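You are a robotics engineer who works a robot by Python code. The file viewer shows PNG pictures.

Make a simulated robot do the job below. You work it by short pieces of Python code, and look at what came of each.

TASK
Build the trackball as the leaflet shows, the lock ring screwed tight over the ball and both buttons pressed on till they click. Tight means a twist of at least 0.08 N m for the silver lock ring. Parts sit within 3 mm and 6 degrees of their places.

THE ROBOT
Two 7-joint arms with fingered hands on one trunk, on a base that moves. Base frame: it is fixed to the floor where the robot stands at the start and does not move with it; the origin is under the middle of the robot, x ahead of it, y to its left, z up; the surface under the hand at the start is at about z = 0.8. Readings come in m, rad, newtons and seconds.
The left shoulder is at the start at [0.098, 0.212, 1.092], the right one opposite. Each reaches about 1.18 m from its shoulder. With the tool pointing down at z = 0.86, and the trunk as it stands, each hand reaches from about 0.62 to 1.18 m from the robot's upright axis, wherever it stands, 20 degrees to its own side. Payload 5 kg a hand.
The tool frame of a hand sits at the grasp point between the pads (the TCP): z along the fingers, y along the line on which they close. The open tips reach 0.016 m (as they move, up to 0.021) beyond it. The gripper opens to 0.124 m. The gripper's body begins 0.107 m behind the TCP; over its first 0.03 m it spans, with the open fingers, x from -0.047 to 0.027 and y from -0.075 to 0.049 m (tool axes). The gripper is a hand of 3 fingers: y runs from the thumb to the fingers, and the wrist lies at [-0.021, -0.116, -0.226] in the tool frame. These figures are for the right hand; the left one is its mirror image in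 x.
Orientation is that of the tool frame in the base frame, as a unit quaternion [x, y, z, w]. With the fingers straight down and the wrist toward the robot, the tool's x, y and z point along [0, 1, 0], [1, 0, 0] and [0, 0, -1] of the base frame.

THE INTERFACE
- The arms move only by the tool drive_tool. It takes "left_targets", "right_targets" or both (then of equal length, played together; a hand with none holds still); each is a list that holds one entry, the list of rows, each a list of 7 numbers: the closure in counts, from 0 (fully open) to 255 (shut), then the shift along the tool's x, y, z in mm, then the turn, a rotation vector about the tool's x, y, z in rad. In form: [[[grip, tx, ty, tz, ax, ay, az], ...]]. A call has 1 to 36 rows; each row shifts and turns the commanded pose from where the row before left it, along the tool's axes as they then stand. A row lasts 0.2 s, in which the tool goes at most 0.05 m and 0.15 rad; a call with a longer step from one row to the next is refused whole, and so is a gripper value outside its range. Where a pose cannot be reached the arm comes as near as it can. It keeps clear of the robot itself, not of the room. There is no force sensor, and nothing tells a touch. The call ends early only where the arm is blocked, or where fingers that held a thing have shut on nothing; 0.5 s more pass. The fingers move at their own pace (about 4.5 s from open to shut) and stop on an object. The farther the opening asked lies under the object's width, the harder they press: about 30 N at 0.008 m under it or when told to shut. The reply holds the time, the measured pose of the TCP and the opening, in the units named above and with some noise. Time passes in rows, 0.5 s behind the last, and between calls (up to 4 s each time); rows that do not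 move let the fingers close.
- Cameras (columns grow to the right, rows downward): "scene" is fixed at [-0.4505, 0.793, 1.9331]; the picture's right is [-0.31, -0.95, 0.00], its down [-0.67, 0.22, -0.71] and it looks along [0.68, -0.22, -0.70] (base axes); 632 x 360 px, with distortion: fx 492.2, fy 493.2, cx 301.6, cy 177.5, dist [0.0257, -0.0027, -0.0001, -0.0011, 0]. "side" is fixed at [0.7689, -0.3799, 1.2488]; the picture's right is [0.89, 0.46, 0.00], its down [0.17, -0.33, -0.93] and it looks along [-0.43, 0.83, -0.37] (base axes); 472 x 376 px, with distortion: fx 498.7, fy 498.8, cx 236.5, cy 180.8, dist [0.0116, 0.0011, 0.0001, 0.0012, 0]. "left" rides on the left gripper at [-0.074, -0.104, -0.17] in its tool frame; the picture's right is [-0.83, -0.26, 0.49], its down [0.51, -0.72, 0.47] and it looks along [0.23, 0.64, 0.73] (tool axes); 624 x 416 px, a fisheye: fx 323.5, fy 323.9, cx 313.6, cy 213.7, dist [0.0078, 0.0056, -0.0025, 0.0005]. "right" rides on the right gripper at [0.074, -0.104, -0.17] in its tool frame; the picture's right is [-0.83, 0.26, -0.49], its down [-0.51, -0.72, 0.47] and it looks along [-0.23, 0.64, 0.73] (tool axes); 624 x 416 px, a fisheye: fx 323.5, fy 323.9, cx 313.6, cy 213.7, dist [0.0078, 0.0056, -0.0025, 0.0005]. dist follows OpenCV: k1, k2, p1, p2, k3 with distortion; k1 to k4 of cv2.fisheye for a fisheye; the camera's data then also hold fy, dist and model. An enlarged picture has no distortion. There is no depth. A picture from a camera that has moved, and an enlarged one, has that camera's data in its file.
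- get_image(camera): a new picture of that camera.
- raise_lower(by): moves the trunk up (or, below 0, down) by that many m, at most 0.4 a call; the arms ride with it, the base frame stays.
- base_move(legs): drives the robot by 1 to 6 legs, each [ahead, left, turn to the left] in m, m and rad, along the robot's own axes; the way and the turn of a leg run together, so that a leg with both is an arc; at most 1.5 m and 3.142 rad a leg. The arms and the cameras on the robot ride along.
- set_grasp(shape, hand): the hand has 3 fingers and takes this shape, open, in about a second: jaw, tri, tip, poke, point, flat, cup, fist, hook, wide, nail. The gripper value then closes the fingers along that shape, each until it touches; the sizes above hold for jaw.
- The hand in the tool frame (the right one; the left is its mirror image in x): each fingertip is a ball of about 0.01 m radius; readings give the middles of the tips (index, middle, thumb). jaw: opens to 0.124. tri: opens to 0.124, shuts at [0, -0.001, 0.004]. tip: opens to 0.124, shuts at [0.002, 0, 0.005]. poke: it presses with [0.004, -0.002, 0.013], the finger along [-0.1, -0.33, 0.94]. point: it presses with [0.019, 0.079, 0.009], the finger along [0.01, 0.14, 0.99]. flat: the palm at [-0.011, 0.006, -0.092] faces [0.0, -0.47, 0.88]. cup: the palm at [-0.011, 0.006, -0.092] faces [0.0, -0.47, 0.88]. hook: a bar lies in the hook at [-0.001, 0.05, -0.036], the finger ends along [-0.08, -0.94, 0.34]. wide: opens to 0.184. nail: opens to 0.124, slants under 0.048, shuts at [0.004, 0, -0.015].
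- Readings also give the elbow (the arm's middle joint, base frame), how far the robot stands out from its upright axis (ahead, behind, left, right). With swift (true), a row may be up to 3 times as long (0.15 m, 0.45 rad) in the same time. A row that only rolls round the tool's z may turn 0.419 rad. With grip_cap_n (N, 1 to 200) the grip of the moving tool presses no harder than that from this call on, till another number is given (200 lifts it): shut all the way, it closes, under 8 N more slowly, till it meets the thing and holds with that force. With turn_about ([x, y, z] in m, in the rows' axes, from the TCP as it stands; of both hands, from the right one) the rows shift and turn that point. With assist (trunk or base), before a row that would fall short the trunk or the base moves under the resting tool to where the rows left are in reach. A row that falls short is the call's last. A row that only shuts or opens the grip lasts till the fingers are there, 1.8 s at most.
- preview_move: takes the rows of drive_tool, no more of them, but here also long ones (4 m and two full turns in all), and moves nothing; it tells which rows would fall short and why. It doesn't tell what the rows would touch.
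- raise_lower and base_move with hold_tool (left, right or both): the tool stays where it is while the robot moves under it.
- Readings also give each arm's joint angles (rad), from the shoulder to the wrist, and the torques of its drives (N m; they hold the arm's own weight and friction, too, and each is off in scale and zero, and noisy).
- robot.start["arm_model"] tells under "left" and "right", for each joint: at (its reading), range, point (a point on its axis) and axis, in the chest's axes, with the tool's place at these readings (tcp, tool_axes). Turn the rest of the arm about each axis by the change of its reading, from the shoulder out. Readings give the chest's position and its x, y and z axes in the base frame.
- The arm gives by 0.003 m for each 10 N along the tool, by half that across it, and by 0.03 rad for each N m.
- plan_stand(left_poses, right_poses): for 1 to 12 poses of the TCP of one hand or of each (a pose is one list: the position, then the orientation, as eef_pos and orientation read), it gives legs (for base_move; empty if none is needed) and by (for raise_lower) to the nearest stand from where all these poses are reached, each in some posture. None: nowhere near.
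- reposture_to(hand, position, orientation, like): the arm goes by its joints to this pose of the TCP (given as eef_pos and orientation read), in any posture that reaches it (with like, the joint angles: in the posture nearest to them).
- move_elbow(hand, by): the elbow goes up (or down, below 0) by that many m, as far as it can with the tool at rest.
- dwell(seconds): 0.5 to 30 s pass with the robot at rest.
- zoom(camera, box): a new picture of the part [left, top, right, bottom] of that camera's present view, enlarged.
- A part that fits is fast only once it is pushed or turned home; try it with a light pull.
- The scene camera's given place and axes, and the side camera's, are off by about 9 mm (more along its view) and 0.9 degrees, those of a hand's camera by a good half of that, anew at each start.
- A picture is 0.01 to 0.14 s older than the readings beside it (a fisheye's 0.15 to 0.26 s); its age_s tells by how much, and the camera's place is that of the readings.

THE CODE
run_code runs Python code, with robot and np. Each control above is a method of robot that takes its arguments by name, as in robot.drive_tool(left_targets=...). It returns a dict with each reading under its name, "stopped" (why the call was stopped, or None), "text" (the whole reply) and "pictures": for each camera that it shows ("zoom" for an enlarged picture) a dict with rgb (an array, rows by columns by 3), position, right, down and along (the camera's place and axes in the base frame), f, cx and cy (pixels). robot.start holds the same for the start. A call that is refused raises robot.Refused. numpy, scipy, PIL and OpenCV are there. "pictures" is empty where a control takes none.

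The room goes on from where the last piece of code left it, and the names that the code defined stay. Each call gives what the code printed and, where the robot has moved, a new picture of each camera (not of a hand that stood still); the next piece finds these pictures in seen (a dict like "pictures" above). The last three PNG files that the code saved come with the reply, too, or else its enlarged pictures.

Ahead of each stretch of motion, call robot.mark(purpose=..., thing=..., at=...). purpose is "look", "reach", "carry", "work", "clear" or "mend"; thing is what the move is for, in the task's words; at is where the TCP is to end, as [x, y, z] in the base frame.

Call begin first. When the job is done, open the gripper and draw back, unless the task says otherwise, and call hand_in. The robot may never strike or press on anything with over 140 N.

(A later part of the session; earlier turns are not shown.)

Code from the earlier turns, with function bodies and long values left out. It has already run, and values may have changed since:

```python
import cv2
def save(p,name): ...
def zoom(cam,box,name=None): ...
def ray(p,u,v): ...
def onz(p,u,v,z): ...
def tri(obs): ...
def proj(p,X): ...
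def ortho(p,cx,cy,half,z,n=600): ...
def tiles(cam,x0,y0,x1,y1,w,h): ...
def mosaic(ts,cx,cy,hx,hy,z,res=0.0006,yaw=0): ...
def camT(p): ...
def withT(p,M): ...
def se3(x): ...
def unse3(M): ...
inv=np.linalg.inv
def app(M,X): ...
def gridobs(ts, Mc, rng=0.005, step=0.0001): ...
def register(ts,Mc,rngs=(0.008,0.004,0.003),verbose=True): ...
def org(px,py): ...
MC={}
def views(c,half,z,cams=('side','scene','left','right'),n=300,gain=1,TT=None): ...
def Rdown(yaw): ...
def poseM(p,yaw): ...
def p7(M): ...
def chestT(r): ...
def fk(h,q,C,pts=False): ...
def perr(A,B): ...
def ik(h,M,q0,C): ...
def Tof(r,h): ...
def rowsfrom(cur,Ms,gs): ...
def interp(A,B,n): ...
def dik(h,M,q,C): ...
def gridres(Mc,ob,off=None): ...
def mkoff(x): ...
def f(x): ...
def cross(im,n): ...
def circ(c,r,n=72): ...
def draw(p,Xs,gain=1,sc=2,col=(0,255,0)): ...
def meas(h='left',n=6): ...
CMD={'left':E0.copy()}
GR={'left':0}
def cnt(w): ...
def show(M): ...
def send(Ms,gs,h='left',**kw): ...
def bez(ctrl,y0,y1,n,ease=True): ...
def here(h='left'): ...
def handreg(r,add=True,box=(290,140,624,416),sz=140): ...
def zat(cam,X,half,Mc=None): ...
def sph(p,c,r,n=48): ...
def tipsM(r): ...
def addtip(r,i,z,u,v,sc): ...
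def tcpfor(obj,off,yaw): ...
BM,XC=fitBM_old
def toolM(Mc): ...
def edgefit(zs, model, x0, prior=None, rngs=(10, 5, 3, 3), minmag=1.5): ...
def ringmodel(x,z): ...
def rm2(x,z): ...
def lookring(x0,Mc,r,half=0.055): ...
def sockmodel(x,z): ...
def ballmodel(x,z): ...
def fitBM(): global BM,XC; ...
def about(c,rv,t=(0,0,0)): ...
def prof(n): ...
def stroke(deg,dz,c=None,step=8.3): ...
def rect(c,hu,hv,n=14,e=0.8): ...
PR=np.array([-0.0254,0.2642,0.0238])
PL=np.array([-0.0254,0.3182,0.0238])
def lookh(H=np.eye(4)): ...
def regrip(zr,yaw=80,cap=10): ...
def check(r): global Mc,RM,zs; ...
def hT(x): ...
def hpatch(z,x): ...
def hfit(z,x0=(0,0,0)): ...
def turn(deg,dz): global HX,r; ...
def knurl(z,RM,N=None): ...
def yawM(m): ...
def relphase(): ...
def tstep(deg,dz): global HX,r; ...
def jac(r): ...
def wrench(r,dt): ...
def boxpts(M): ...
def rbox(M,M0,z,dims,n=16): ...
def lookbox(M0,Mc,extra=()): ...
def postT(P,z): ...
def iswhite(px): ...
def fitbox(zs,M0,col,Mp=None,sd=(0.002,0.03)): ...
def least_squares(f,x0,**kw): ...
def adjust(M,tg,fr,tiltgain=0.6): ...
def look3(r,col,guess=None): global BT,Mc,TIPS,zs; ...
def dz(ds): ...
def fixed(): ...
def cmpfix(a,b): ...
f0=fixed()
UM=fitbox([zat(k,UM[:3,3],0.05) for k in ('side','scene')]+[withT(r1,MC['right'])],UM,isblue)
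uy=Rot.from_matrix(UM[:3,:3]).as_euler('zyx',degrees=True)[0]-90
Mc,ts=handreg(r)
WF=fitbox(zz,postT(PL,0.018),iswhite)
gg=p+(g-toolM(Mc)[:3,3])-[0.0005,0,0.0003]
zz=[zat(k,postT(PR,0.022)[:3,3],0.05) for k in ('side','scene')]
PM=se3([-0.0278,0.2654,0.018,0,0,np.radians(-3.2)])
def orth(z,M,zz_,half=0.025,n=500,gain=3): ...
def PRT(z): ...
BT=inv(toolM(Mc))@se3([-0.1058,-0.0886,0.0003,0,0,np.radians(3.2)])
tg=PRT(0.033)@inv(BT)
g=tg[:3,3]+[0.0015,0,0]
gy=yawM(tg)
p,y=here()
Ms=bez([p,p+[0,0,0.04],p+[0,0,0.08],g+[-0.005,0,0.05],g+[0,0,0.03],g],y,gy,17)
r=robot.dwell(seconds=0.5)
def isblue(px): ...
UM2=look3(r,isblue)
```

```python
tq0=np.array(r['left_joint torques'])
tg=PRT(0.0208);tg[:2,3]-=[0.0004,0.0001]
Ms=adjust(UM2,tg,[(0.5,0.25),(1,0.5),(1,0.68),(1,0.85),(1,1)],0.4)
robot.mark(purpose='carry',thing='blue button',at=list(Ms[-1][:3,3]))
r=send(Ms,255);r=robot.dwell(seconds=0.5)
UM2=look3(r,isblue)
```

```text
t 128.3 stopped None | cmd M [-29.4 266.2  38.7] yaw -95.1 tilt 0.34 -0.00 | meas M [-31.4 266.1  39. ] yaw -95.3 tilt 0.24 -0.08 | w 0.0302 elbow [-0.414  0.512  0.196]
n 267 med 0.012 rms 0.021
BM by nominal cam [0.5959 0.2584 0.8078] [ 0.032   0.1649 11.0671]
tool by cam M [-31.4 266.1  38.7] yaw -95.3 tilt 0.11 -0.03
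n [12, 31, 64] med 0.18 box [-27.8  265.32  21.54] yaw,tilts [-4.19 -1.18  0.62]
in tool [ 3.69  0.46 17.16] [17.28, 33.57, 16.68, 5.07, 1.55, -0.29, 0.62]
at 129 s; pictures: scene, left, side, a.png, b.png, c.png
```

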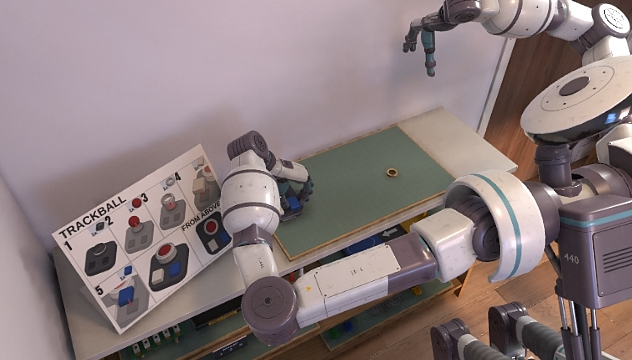

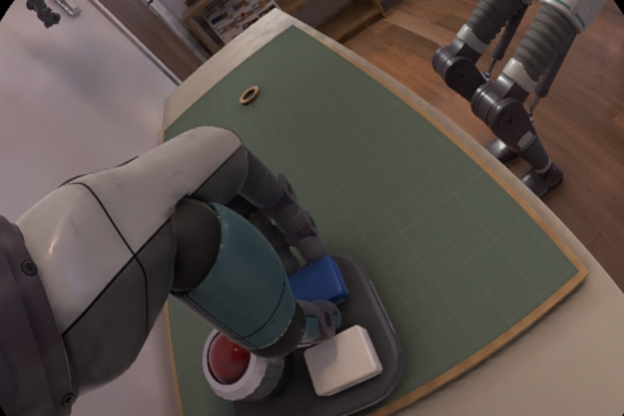

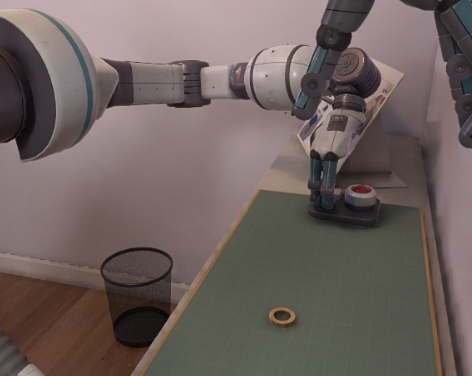

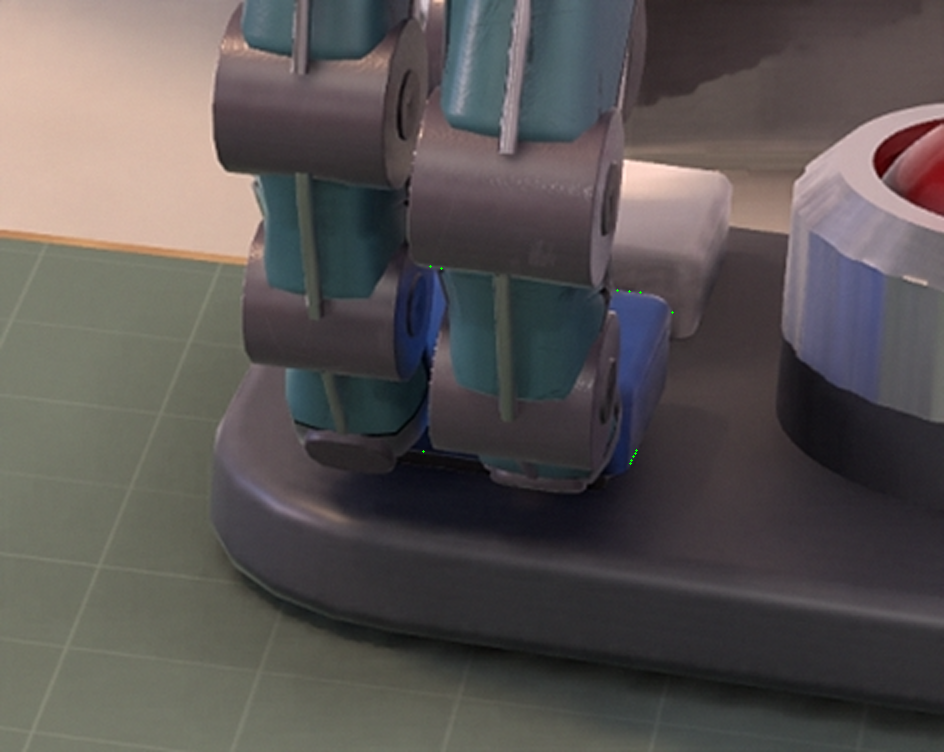

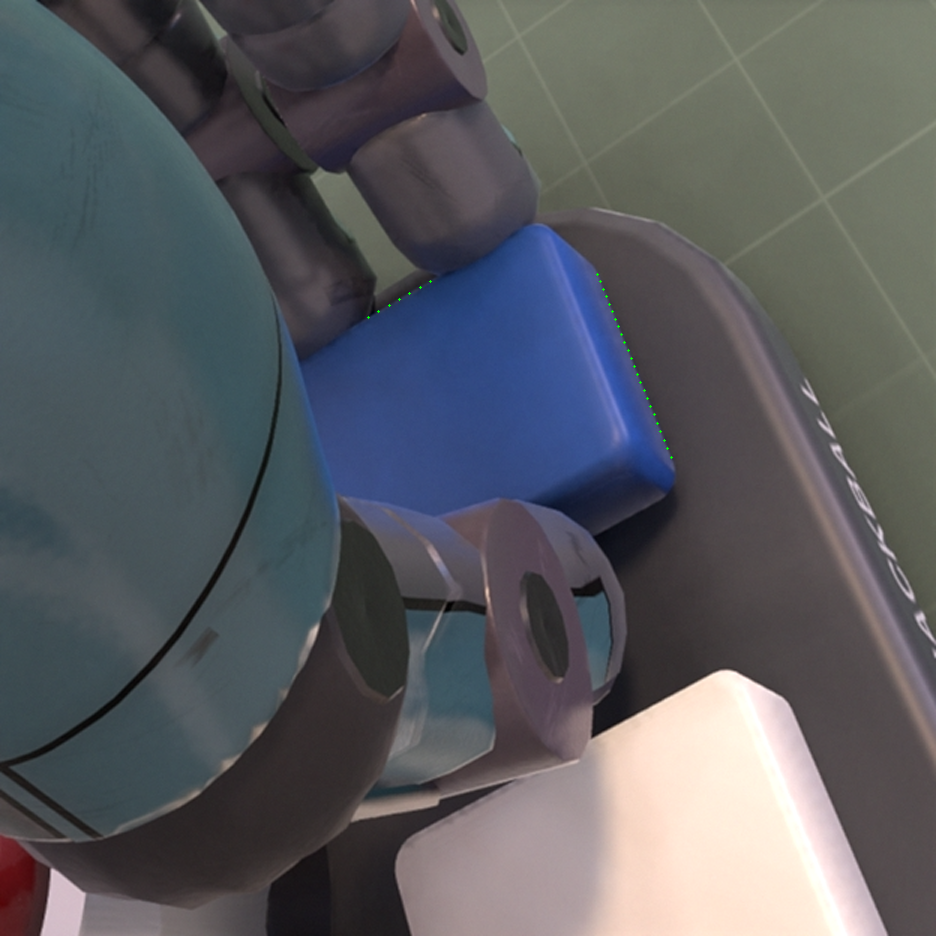

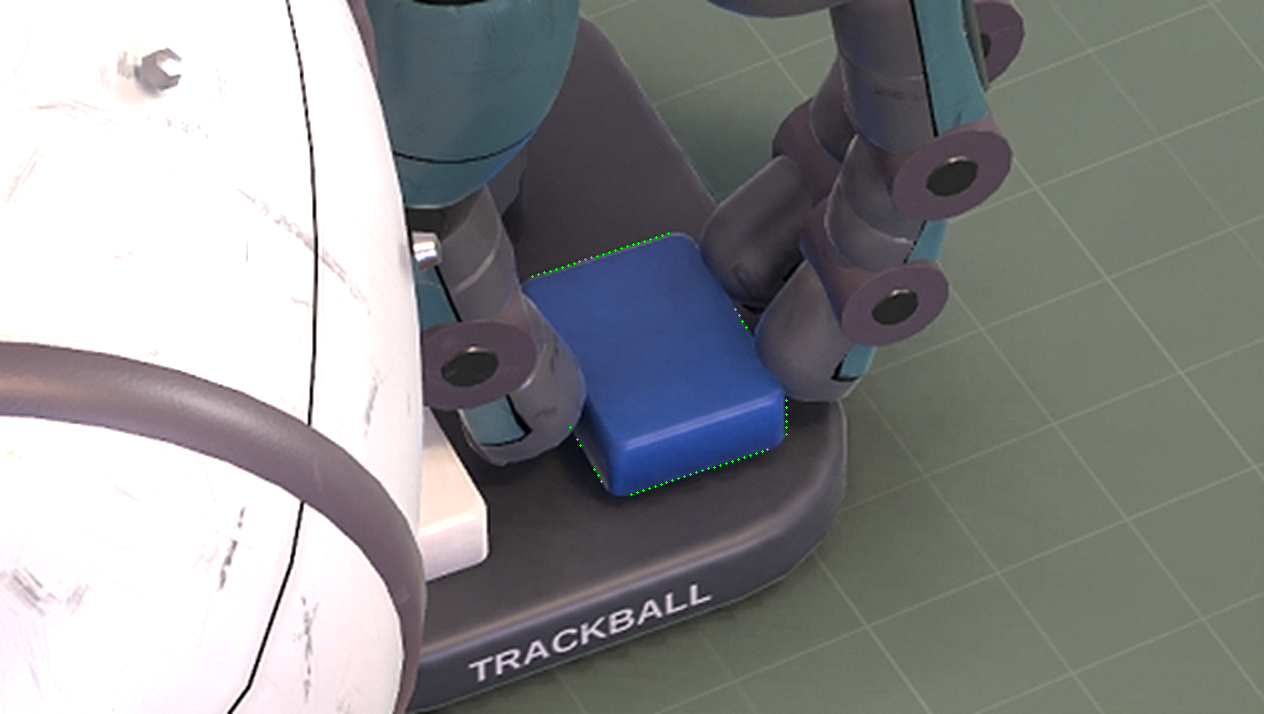

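```python
Ms=[about(UM2[:3,3],[0,0,np.radians(0.4)],[0.0003,0,-d*1e-3])@CMD['left'] for d in (1.2,2.4,3.6,5,6.5,8,9.5,11,12)]
robot.mark(purpose='work',thing='blue button',at=list(Ms[-1][:3,3]))
r=send(Ms,255,grip_cap_n=26);r=robot.dwell(seconds=0.5);print(r['left_fingertips'])
UM2=look3(r,isblue,PRT(0.0183));f2=fixed();print(wrench(r,np.array(r['left_joint torques'])-tq0)[0])
```

```text
t 130.9 stopped None | cmd M [-29.1 266.2  26.7] yaw -94.7 tilt 0.34 -0.01 | meas M [-30.2 265.4  33.1] yaw -94.8 tilt -0.03 0.23 | w 0.0286 elbow [-0.418  0.511  0.197]
[[-0.0093, 0.0226, 0.004], [0.0163, 0.0223, 0.0041], [-0.0013, -0.0236, 0.0034]]
n 255 med 0.01 rms 0.02
BM by nominal cam [0.595  0.2573 0.807 ] [-0.0086  0.1522 10.9968]
tool by cam M [-30.9 265.8  33.9] yaw -94.8 tilt -0.05 0.11
n [8, 31, 58] med 0.2 box [-27.79 265.37  18.11] yaw,tilts [-4.05 -0.04  0.21]
in tool [ 3.08  0.21 15.84] [10.29, 28.61, 9.49, 4.58, -0.25, -0.23, 0.23]
[  4.5615  -0.4701 -19.241   -0.4038   0.7218  -0.5152]
at 131 s; pictures: scene, left, side, a.png, b.png, c.png
```

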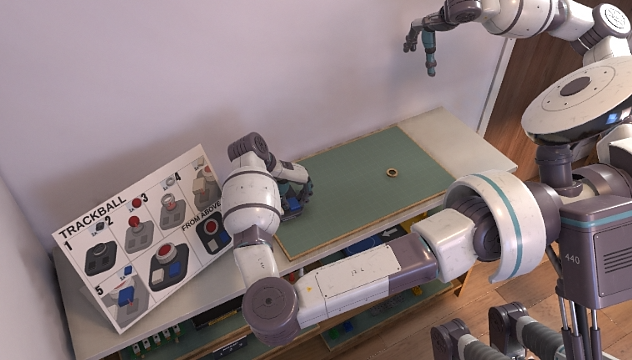

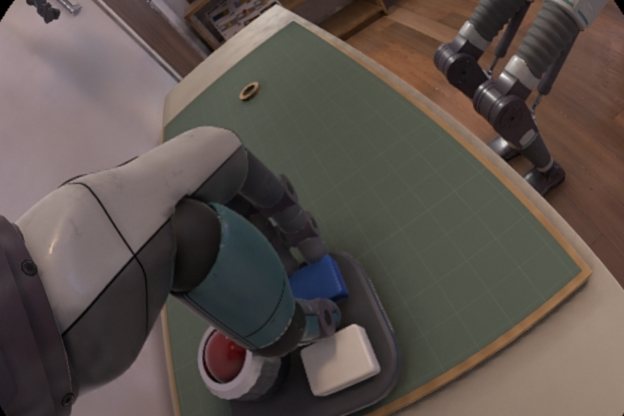

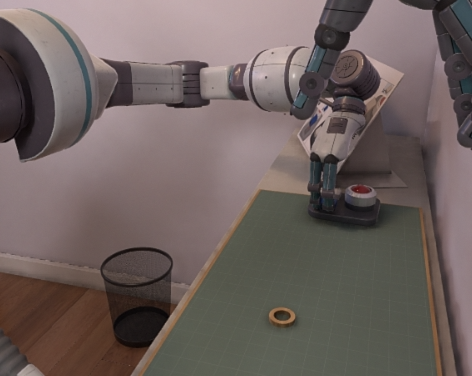

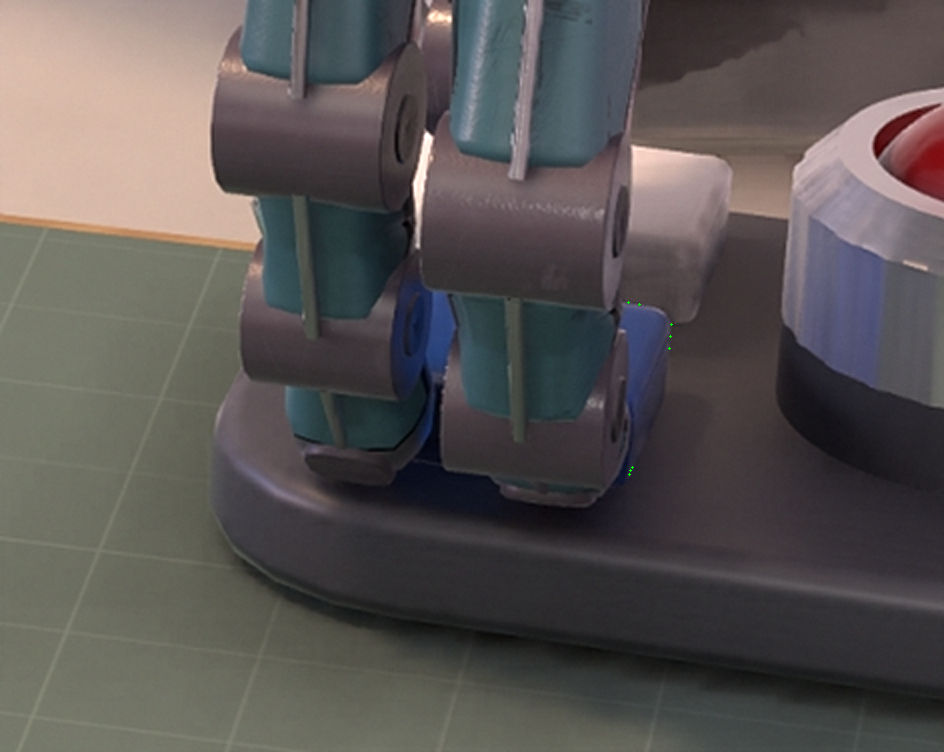

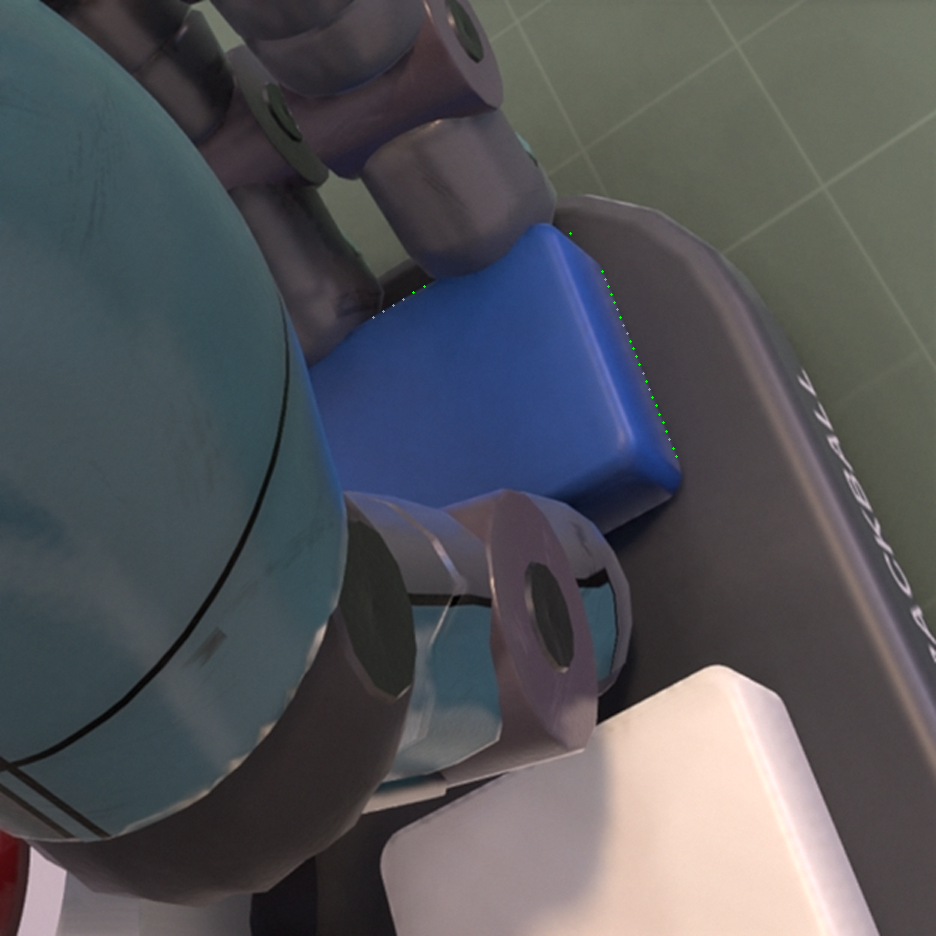

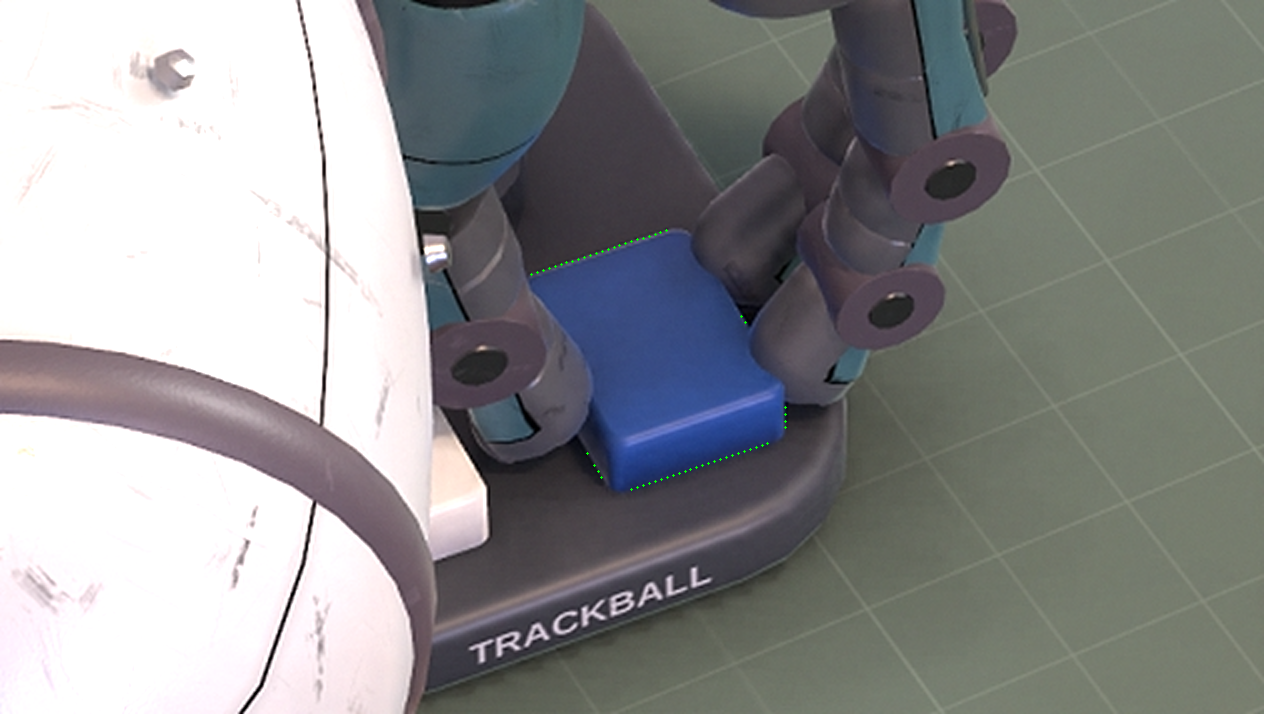

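```python
Ms=dz([3.5,7,8.8,10,11])
robot.mark(purpose='work',thing='blue button',at=list(Ms[-1][:3,3]))
r=send(Ms,255,grip_cap_n=14);r=robot.dwell(seconds=0.5);print(r['left_fingertips'])
UM2=look3(r,isblue,PRT(0.0195));f3=fixed();cmpfix(f2,f3)
```

```text
t 132.6 stopped None | cmd M [-29.1 266.2  37.7] yaw -94.7 tilt 0.34 -0.01 | meas M [-30.7 266.5  36.8] yaw -94.7 tilt 0.13 -0.10 | w 0.028 elbow [-0.416  0.513  0.191]
[[-0.0081, 0.024, 0.0047], [0.0154, 0.0243, 0.0046], [0.0004, -0.023, 0.0032]]
n 262 med 0.01 rms 0.019
BM by nominal cam [0.5968 0.2596 0.8071] [ 0.0559  0.1477 11.0824]
tool by cam M [-30.9 266.3  36.3] yaw -94.8 tilt 0.14 -0.09
n [8, 33, 59] med 0.14 box [-27.52 265.3   18.81] yaw,tilts [-4.19  0.22  0.  ]
in tool [ 3.48  0.64 17.44] [18.41, 35.1, 18.81, 5.84, 1.83, -0.19, 0.64]
at 133 s; pictures: scene, side, b.png, a.png, c.png
```

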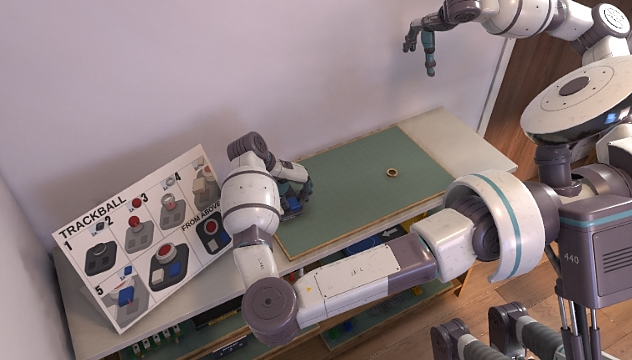

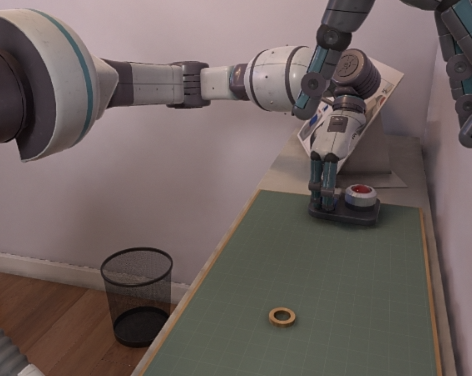

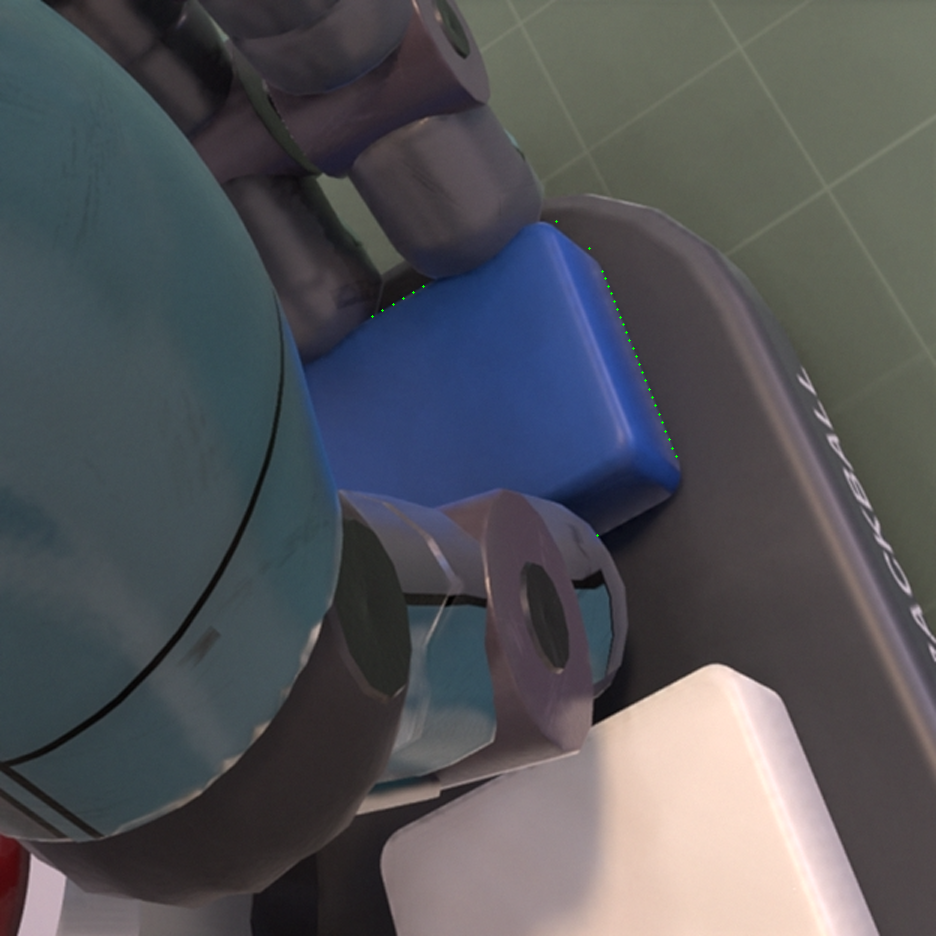

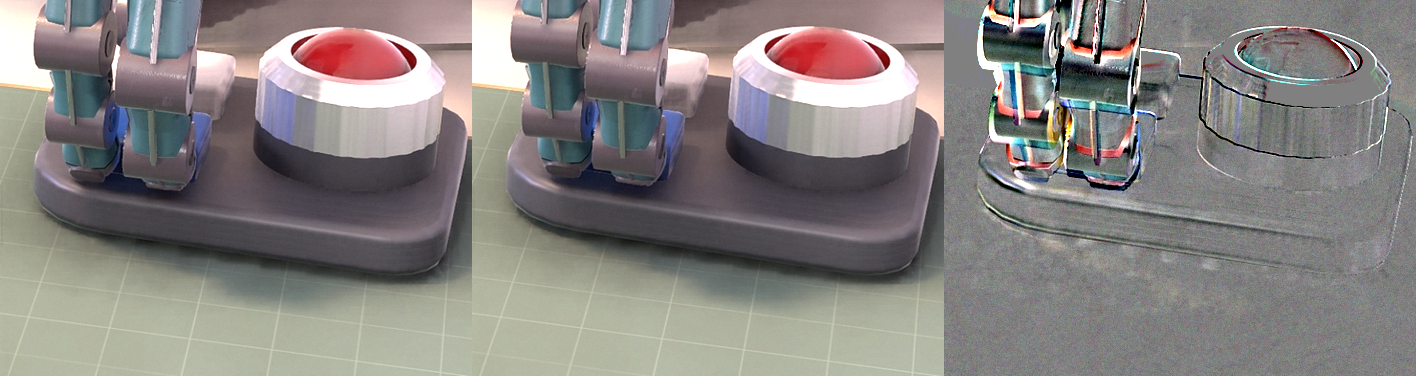

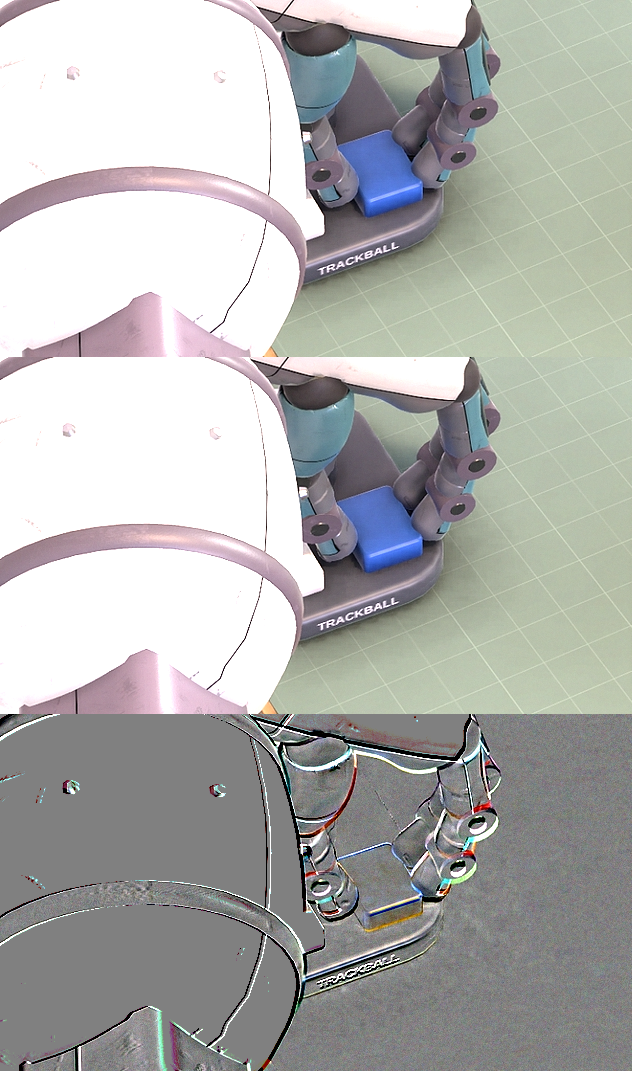

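```python
mv=lambda v,w:about([0,0,0],[0,0,0],[0,v*1e-3,w*1e-3])@CMD['left']
M1=[mv(0,-1.2),mv(0,-2.2),mv(-0.4,-2.2),mv(-0.9,-2.0),mv(-1.3,-1.5)]
p=(inv(BM)@M1[-1])[:3,3];y=here()[1];e=np.array([-0.06,0.28,0.20])
M2=bez([p,p+[0,0,0.09],e],y,-70,14)
M2[:3]=[poseM((inv(BM)@m)[:3,3],y+k) for m,k in zip(M2[:3],(0,0.5,2.5))]
robot.mark(purpose='clear',thing='blue button',at=list(app(BM,e)))
r=send(M1+M2,[255]+[cnt(0.033)]*6+[0]*12)
TIPS=None
zz=[zat(k,[0,0.29,0.03],0.085) for k in ('side','scene')]
WF=fitbox(zz,postT(PL,0.018),iswhite);UF=fitbox(zz,PRT(0.018),isblue)
x=edgefit(zz[:1],ringmodel,[0.0376,0.289,0.0301,0,0],prior=lambda x:(x[1:2]-0.289)/0.0001);print('ring',x[:3]*1000,np.degrees(x[3:]))
save(draw(zz[0],[],1.5,2),'a.png');save(draw(zz[1],[],1.3,2),'b.png')
z=zat('left',[0,0.29,0.03],0.1,inv(BM)@Tof(r,'left')@XC);save(draw(z,[],1.4,1.5),'c.png')
```

```text
t 137.4 stopped None | cmd M [-60. 280. 200.] yaw -70.0 tilt 0.00 -0.00 | meas M [-61.  280.8 200.3] yaw -70.2 tilt -0.01 -0.11 | w 0.1197 elbow [-0.43   0.507  0.171]
n [27, 3] med 0.13 box [-24.85 318.48  18.46] yaw,tilts [-1.86  0.46  0.09]
n [96, 101] med 0.24 box [-27.7  265.37  18.16] yaw,tilts [-4.03 -0.03  0.06]
edgefit n 138 med px 0.22
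ring [ 37.567  289.0007  30.1463] [0.1118 0.0364]
at 137 s; pictures: scene, left, side, a.png, b.png, c.png
```

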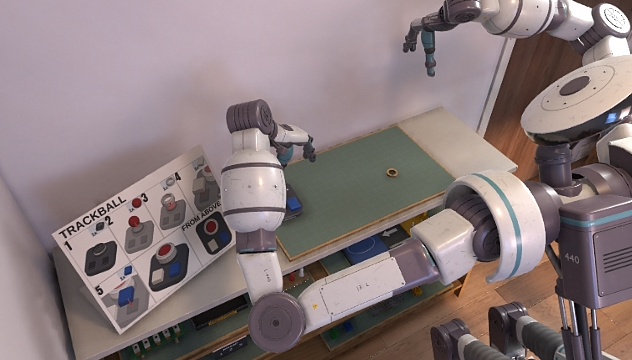

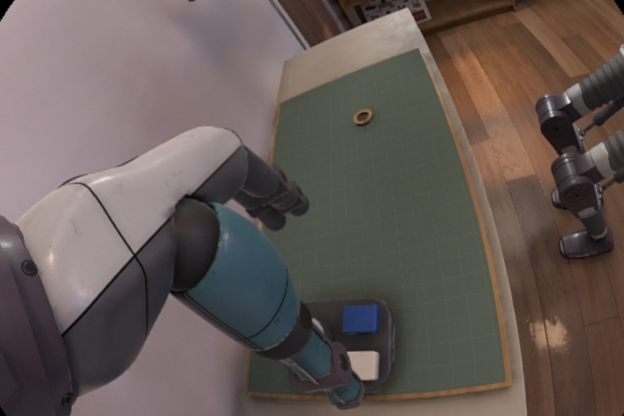

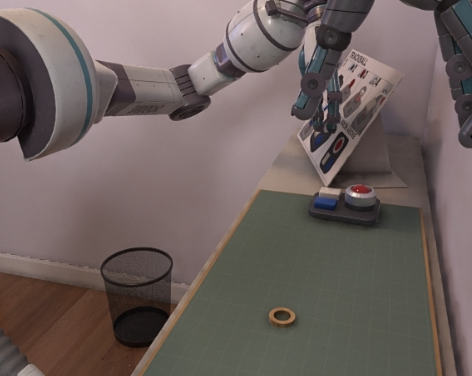

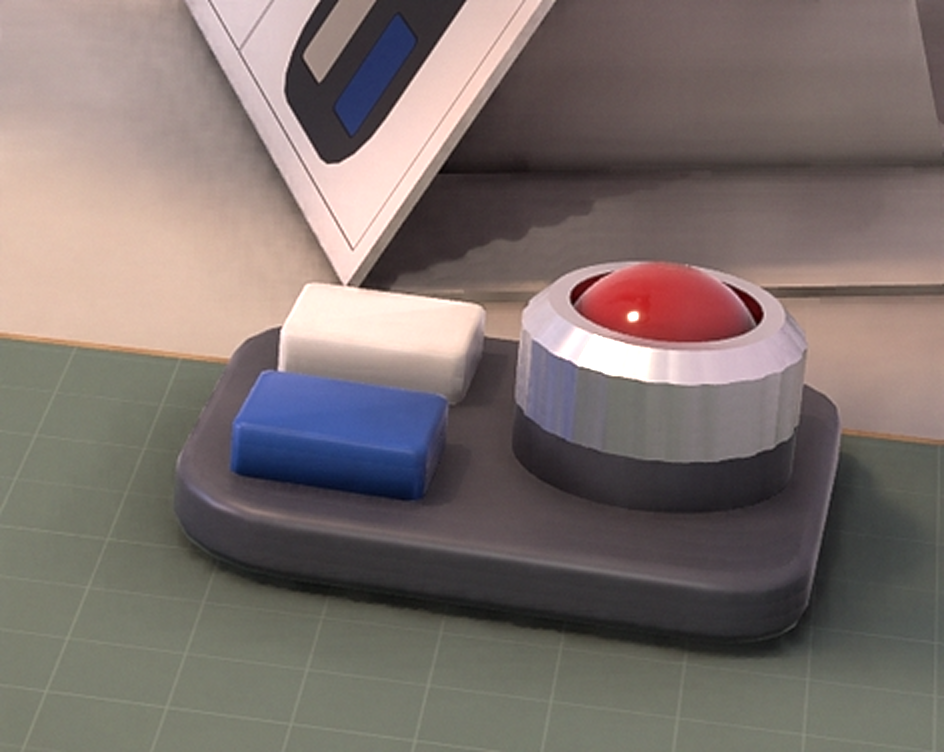

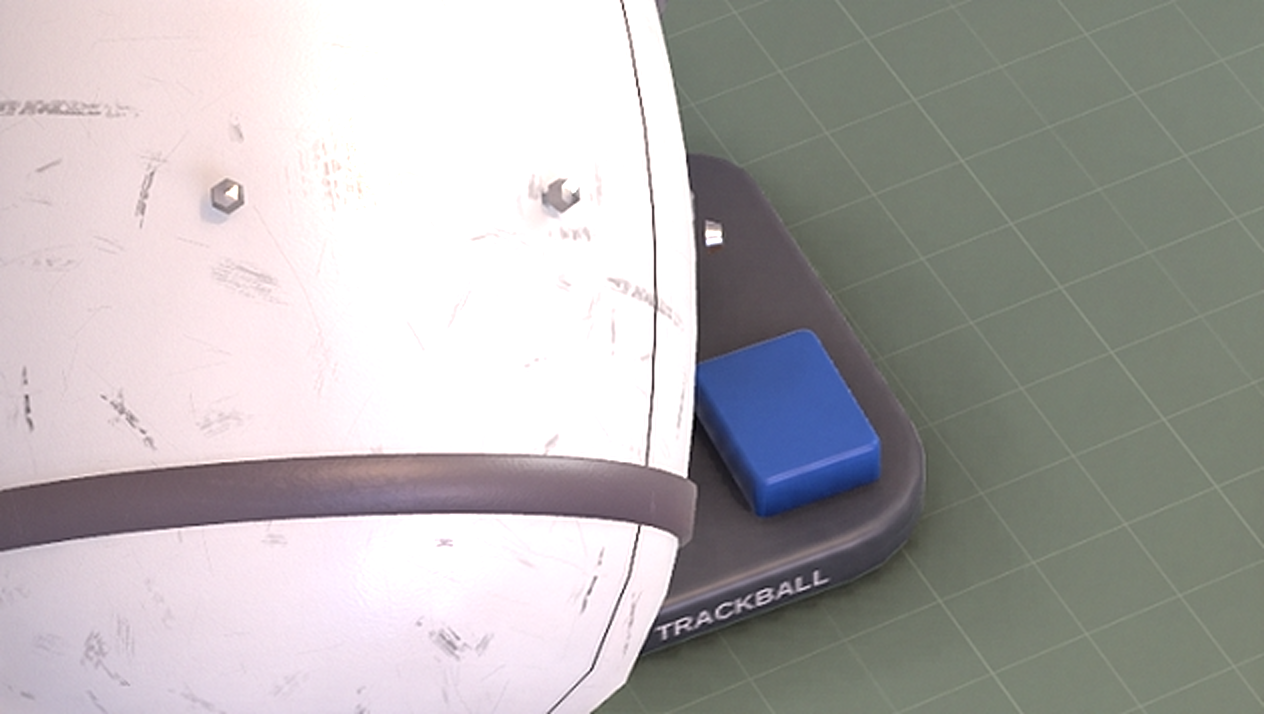

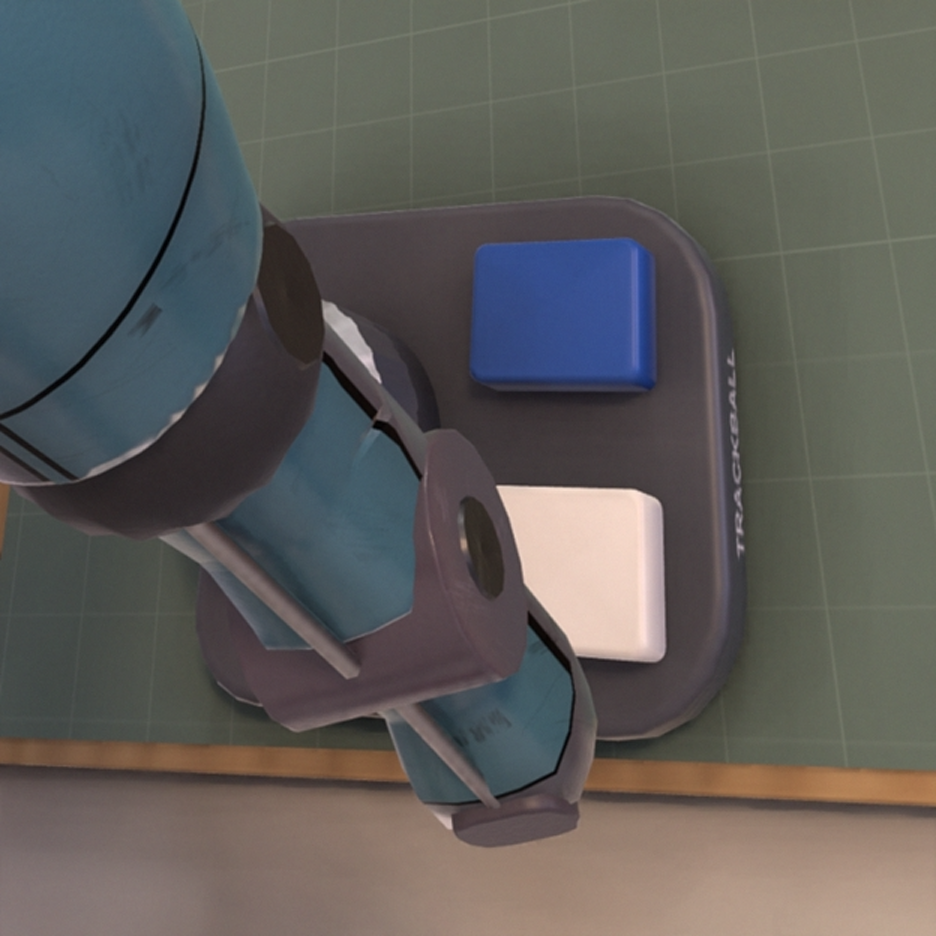

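```python
f4=fixed();cmpfix(f0,f4)
z=zat('side',[0.0376,0.289,0.04],0.05);RMf=se3([0.0376,0.289,0.0301,0,0,0])
print('knurl phase now',knurl(z,RMf,24),'earlier',knurl(withT(f0[0],MC['side']),RMf,24))
```

```text
knurl phase now (np.float64(-2.841063582012799), np.float64(0.9150067446406438)) earlier (np.float64(-2.8592530159517415), np.float64(0.8443540309444489))
at 137 s; pictures: a.png, c.png
```

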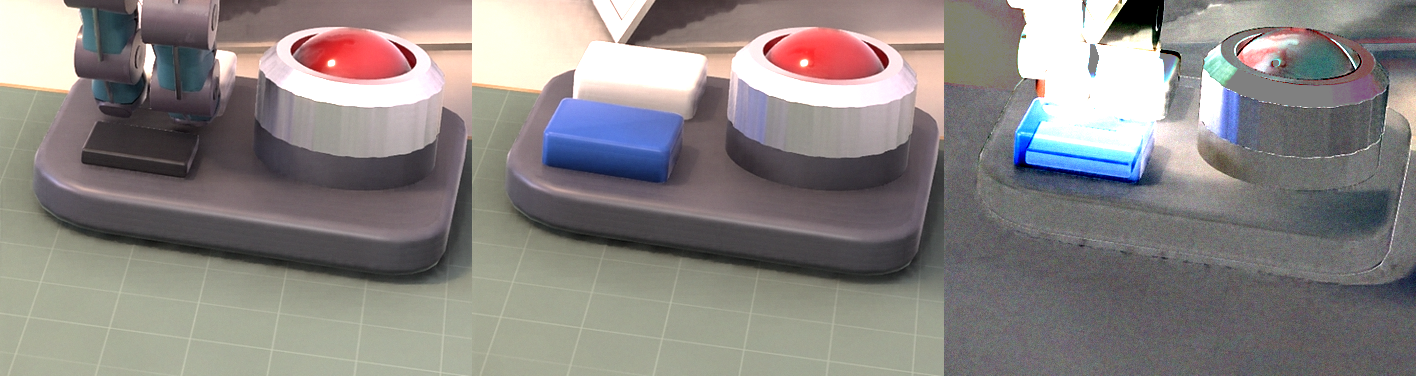

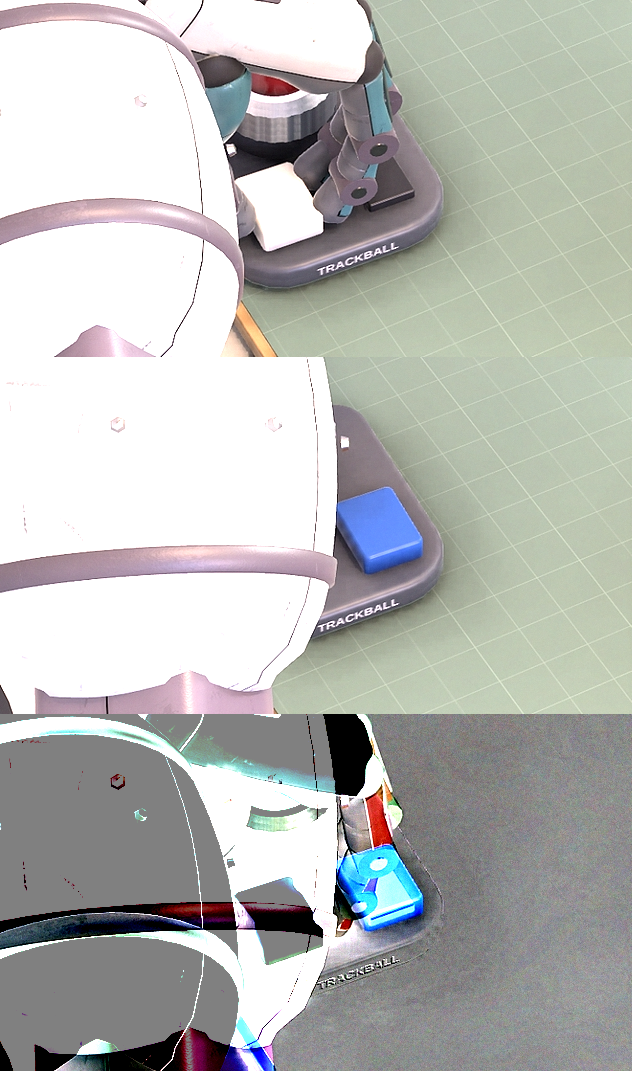

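Request:
hand_in()

```text
Handed in.
```

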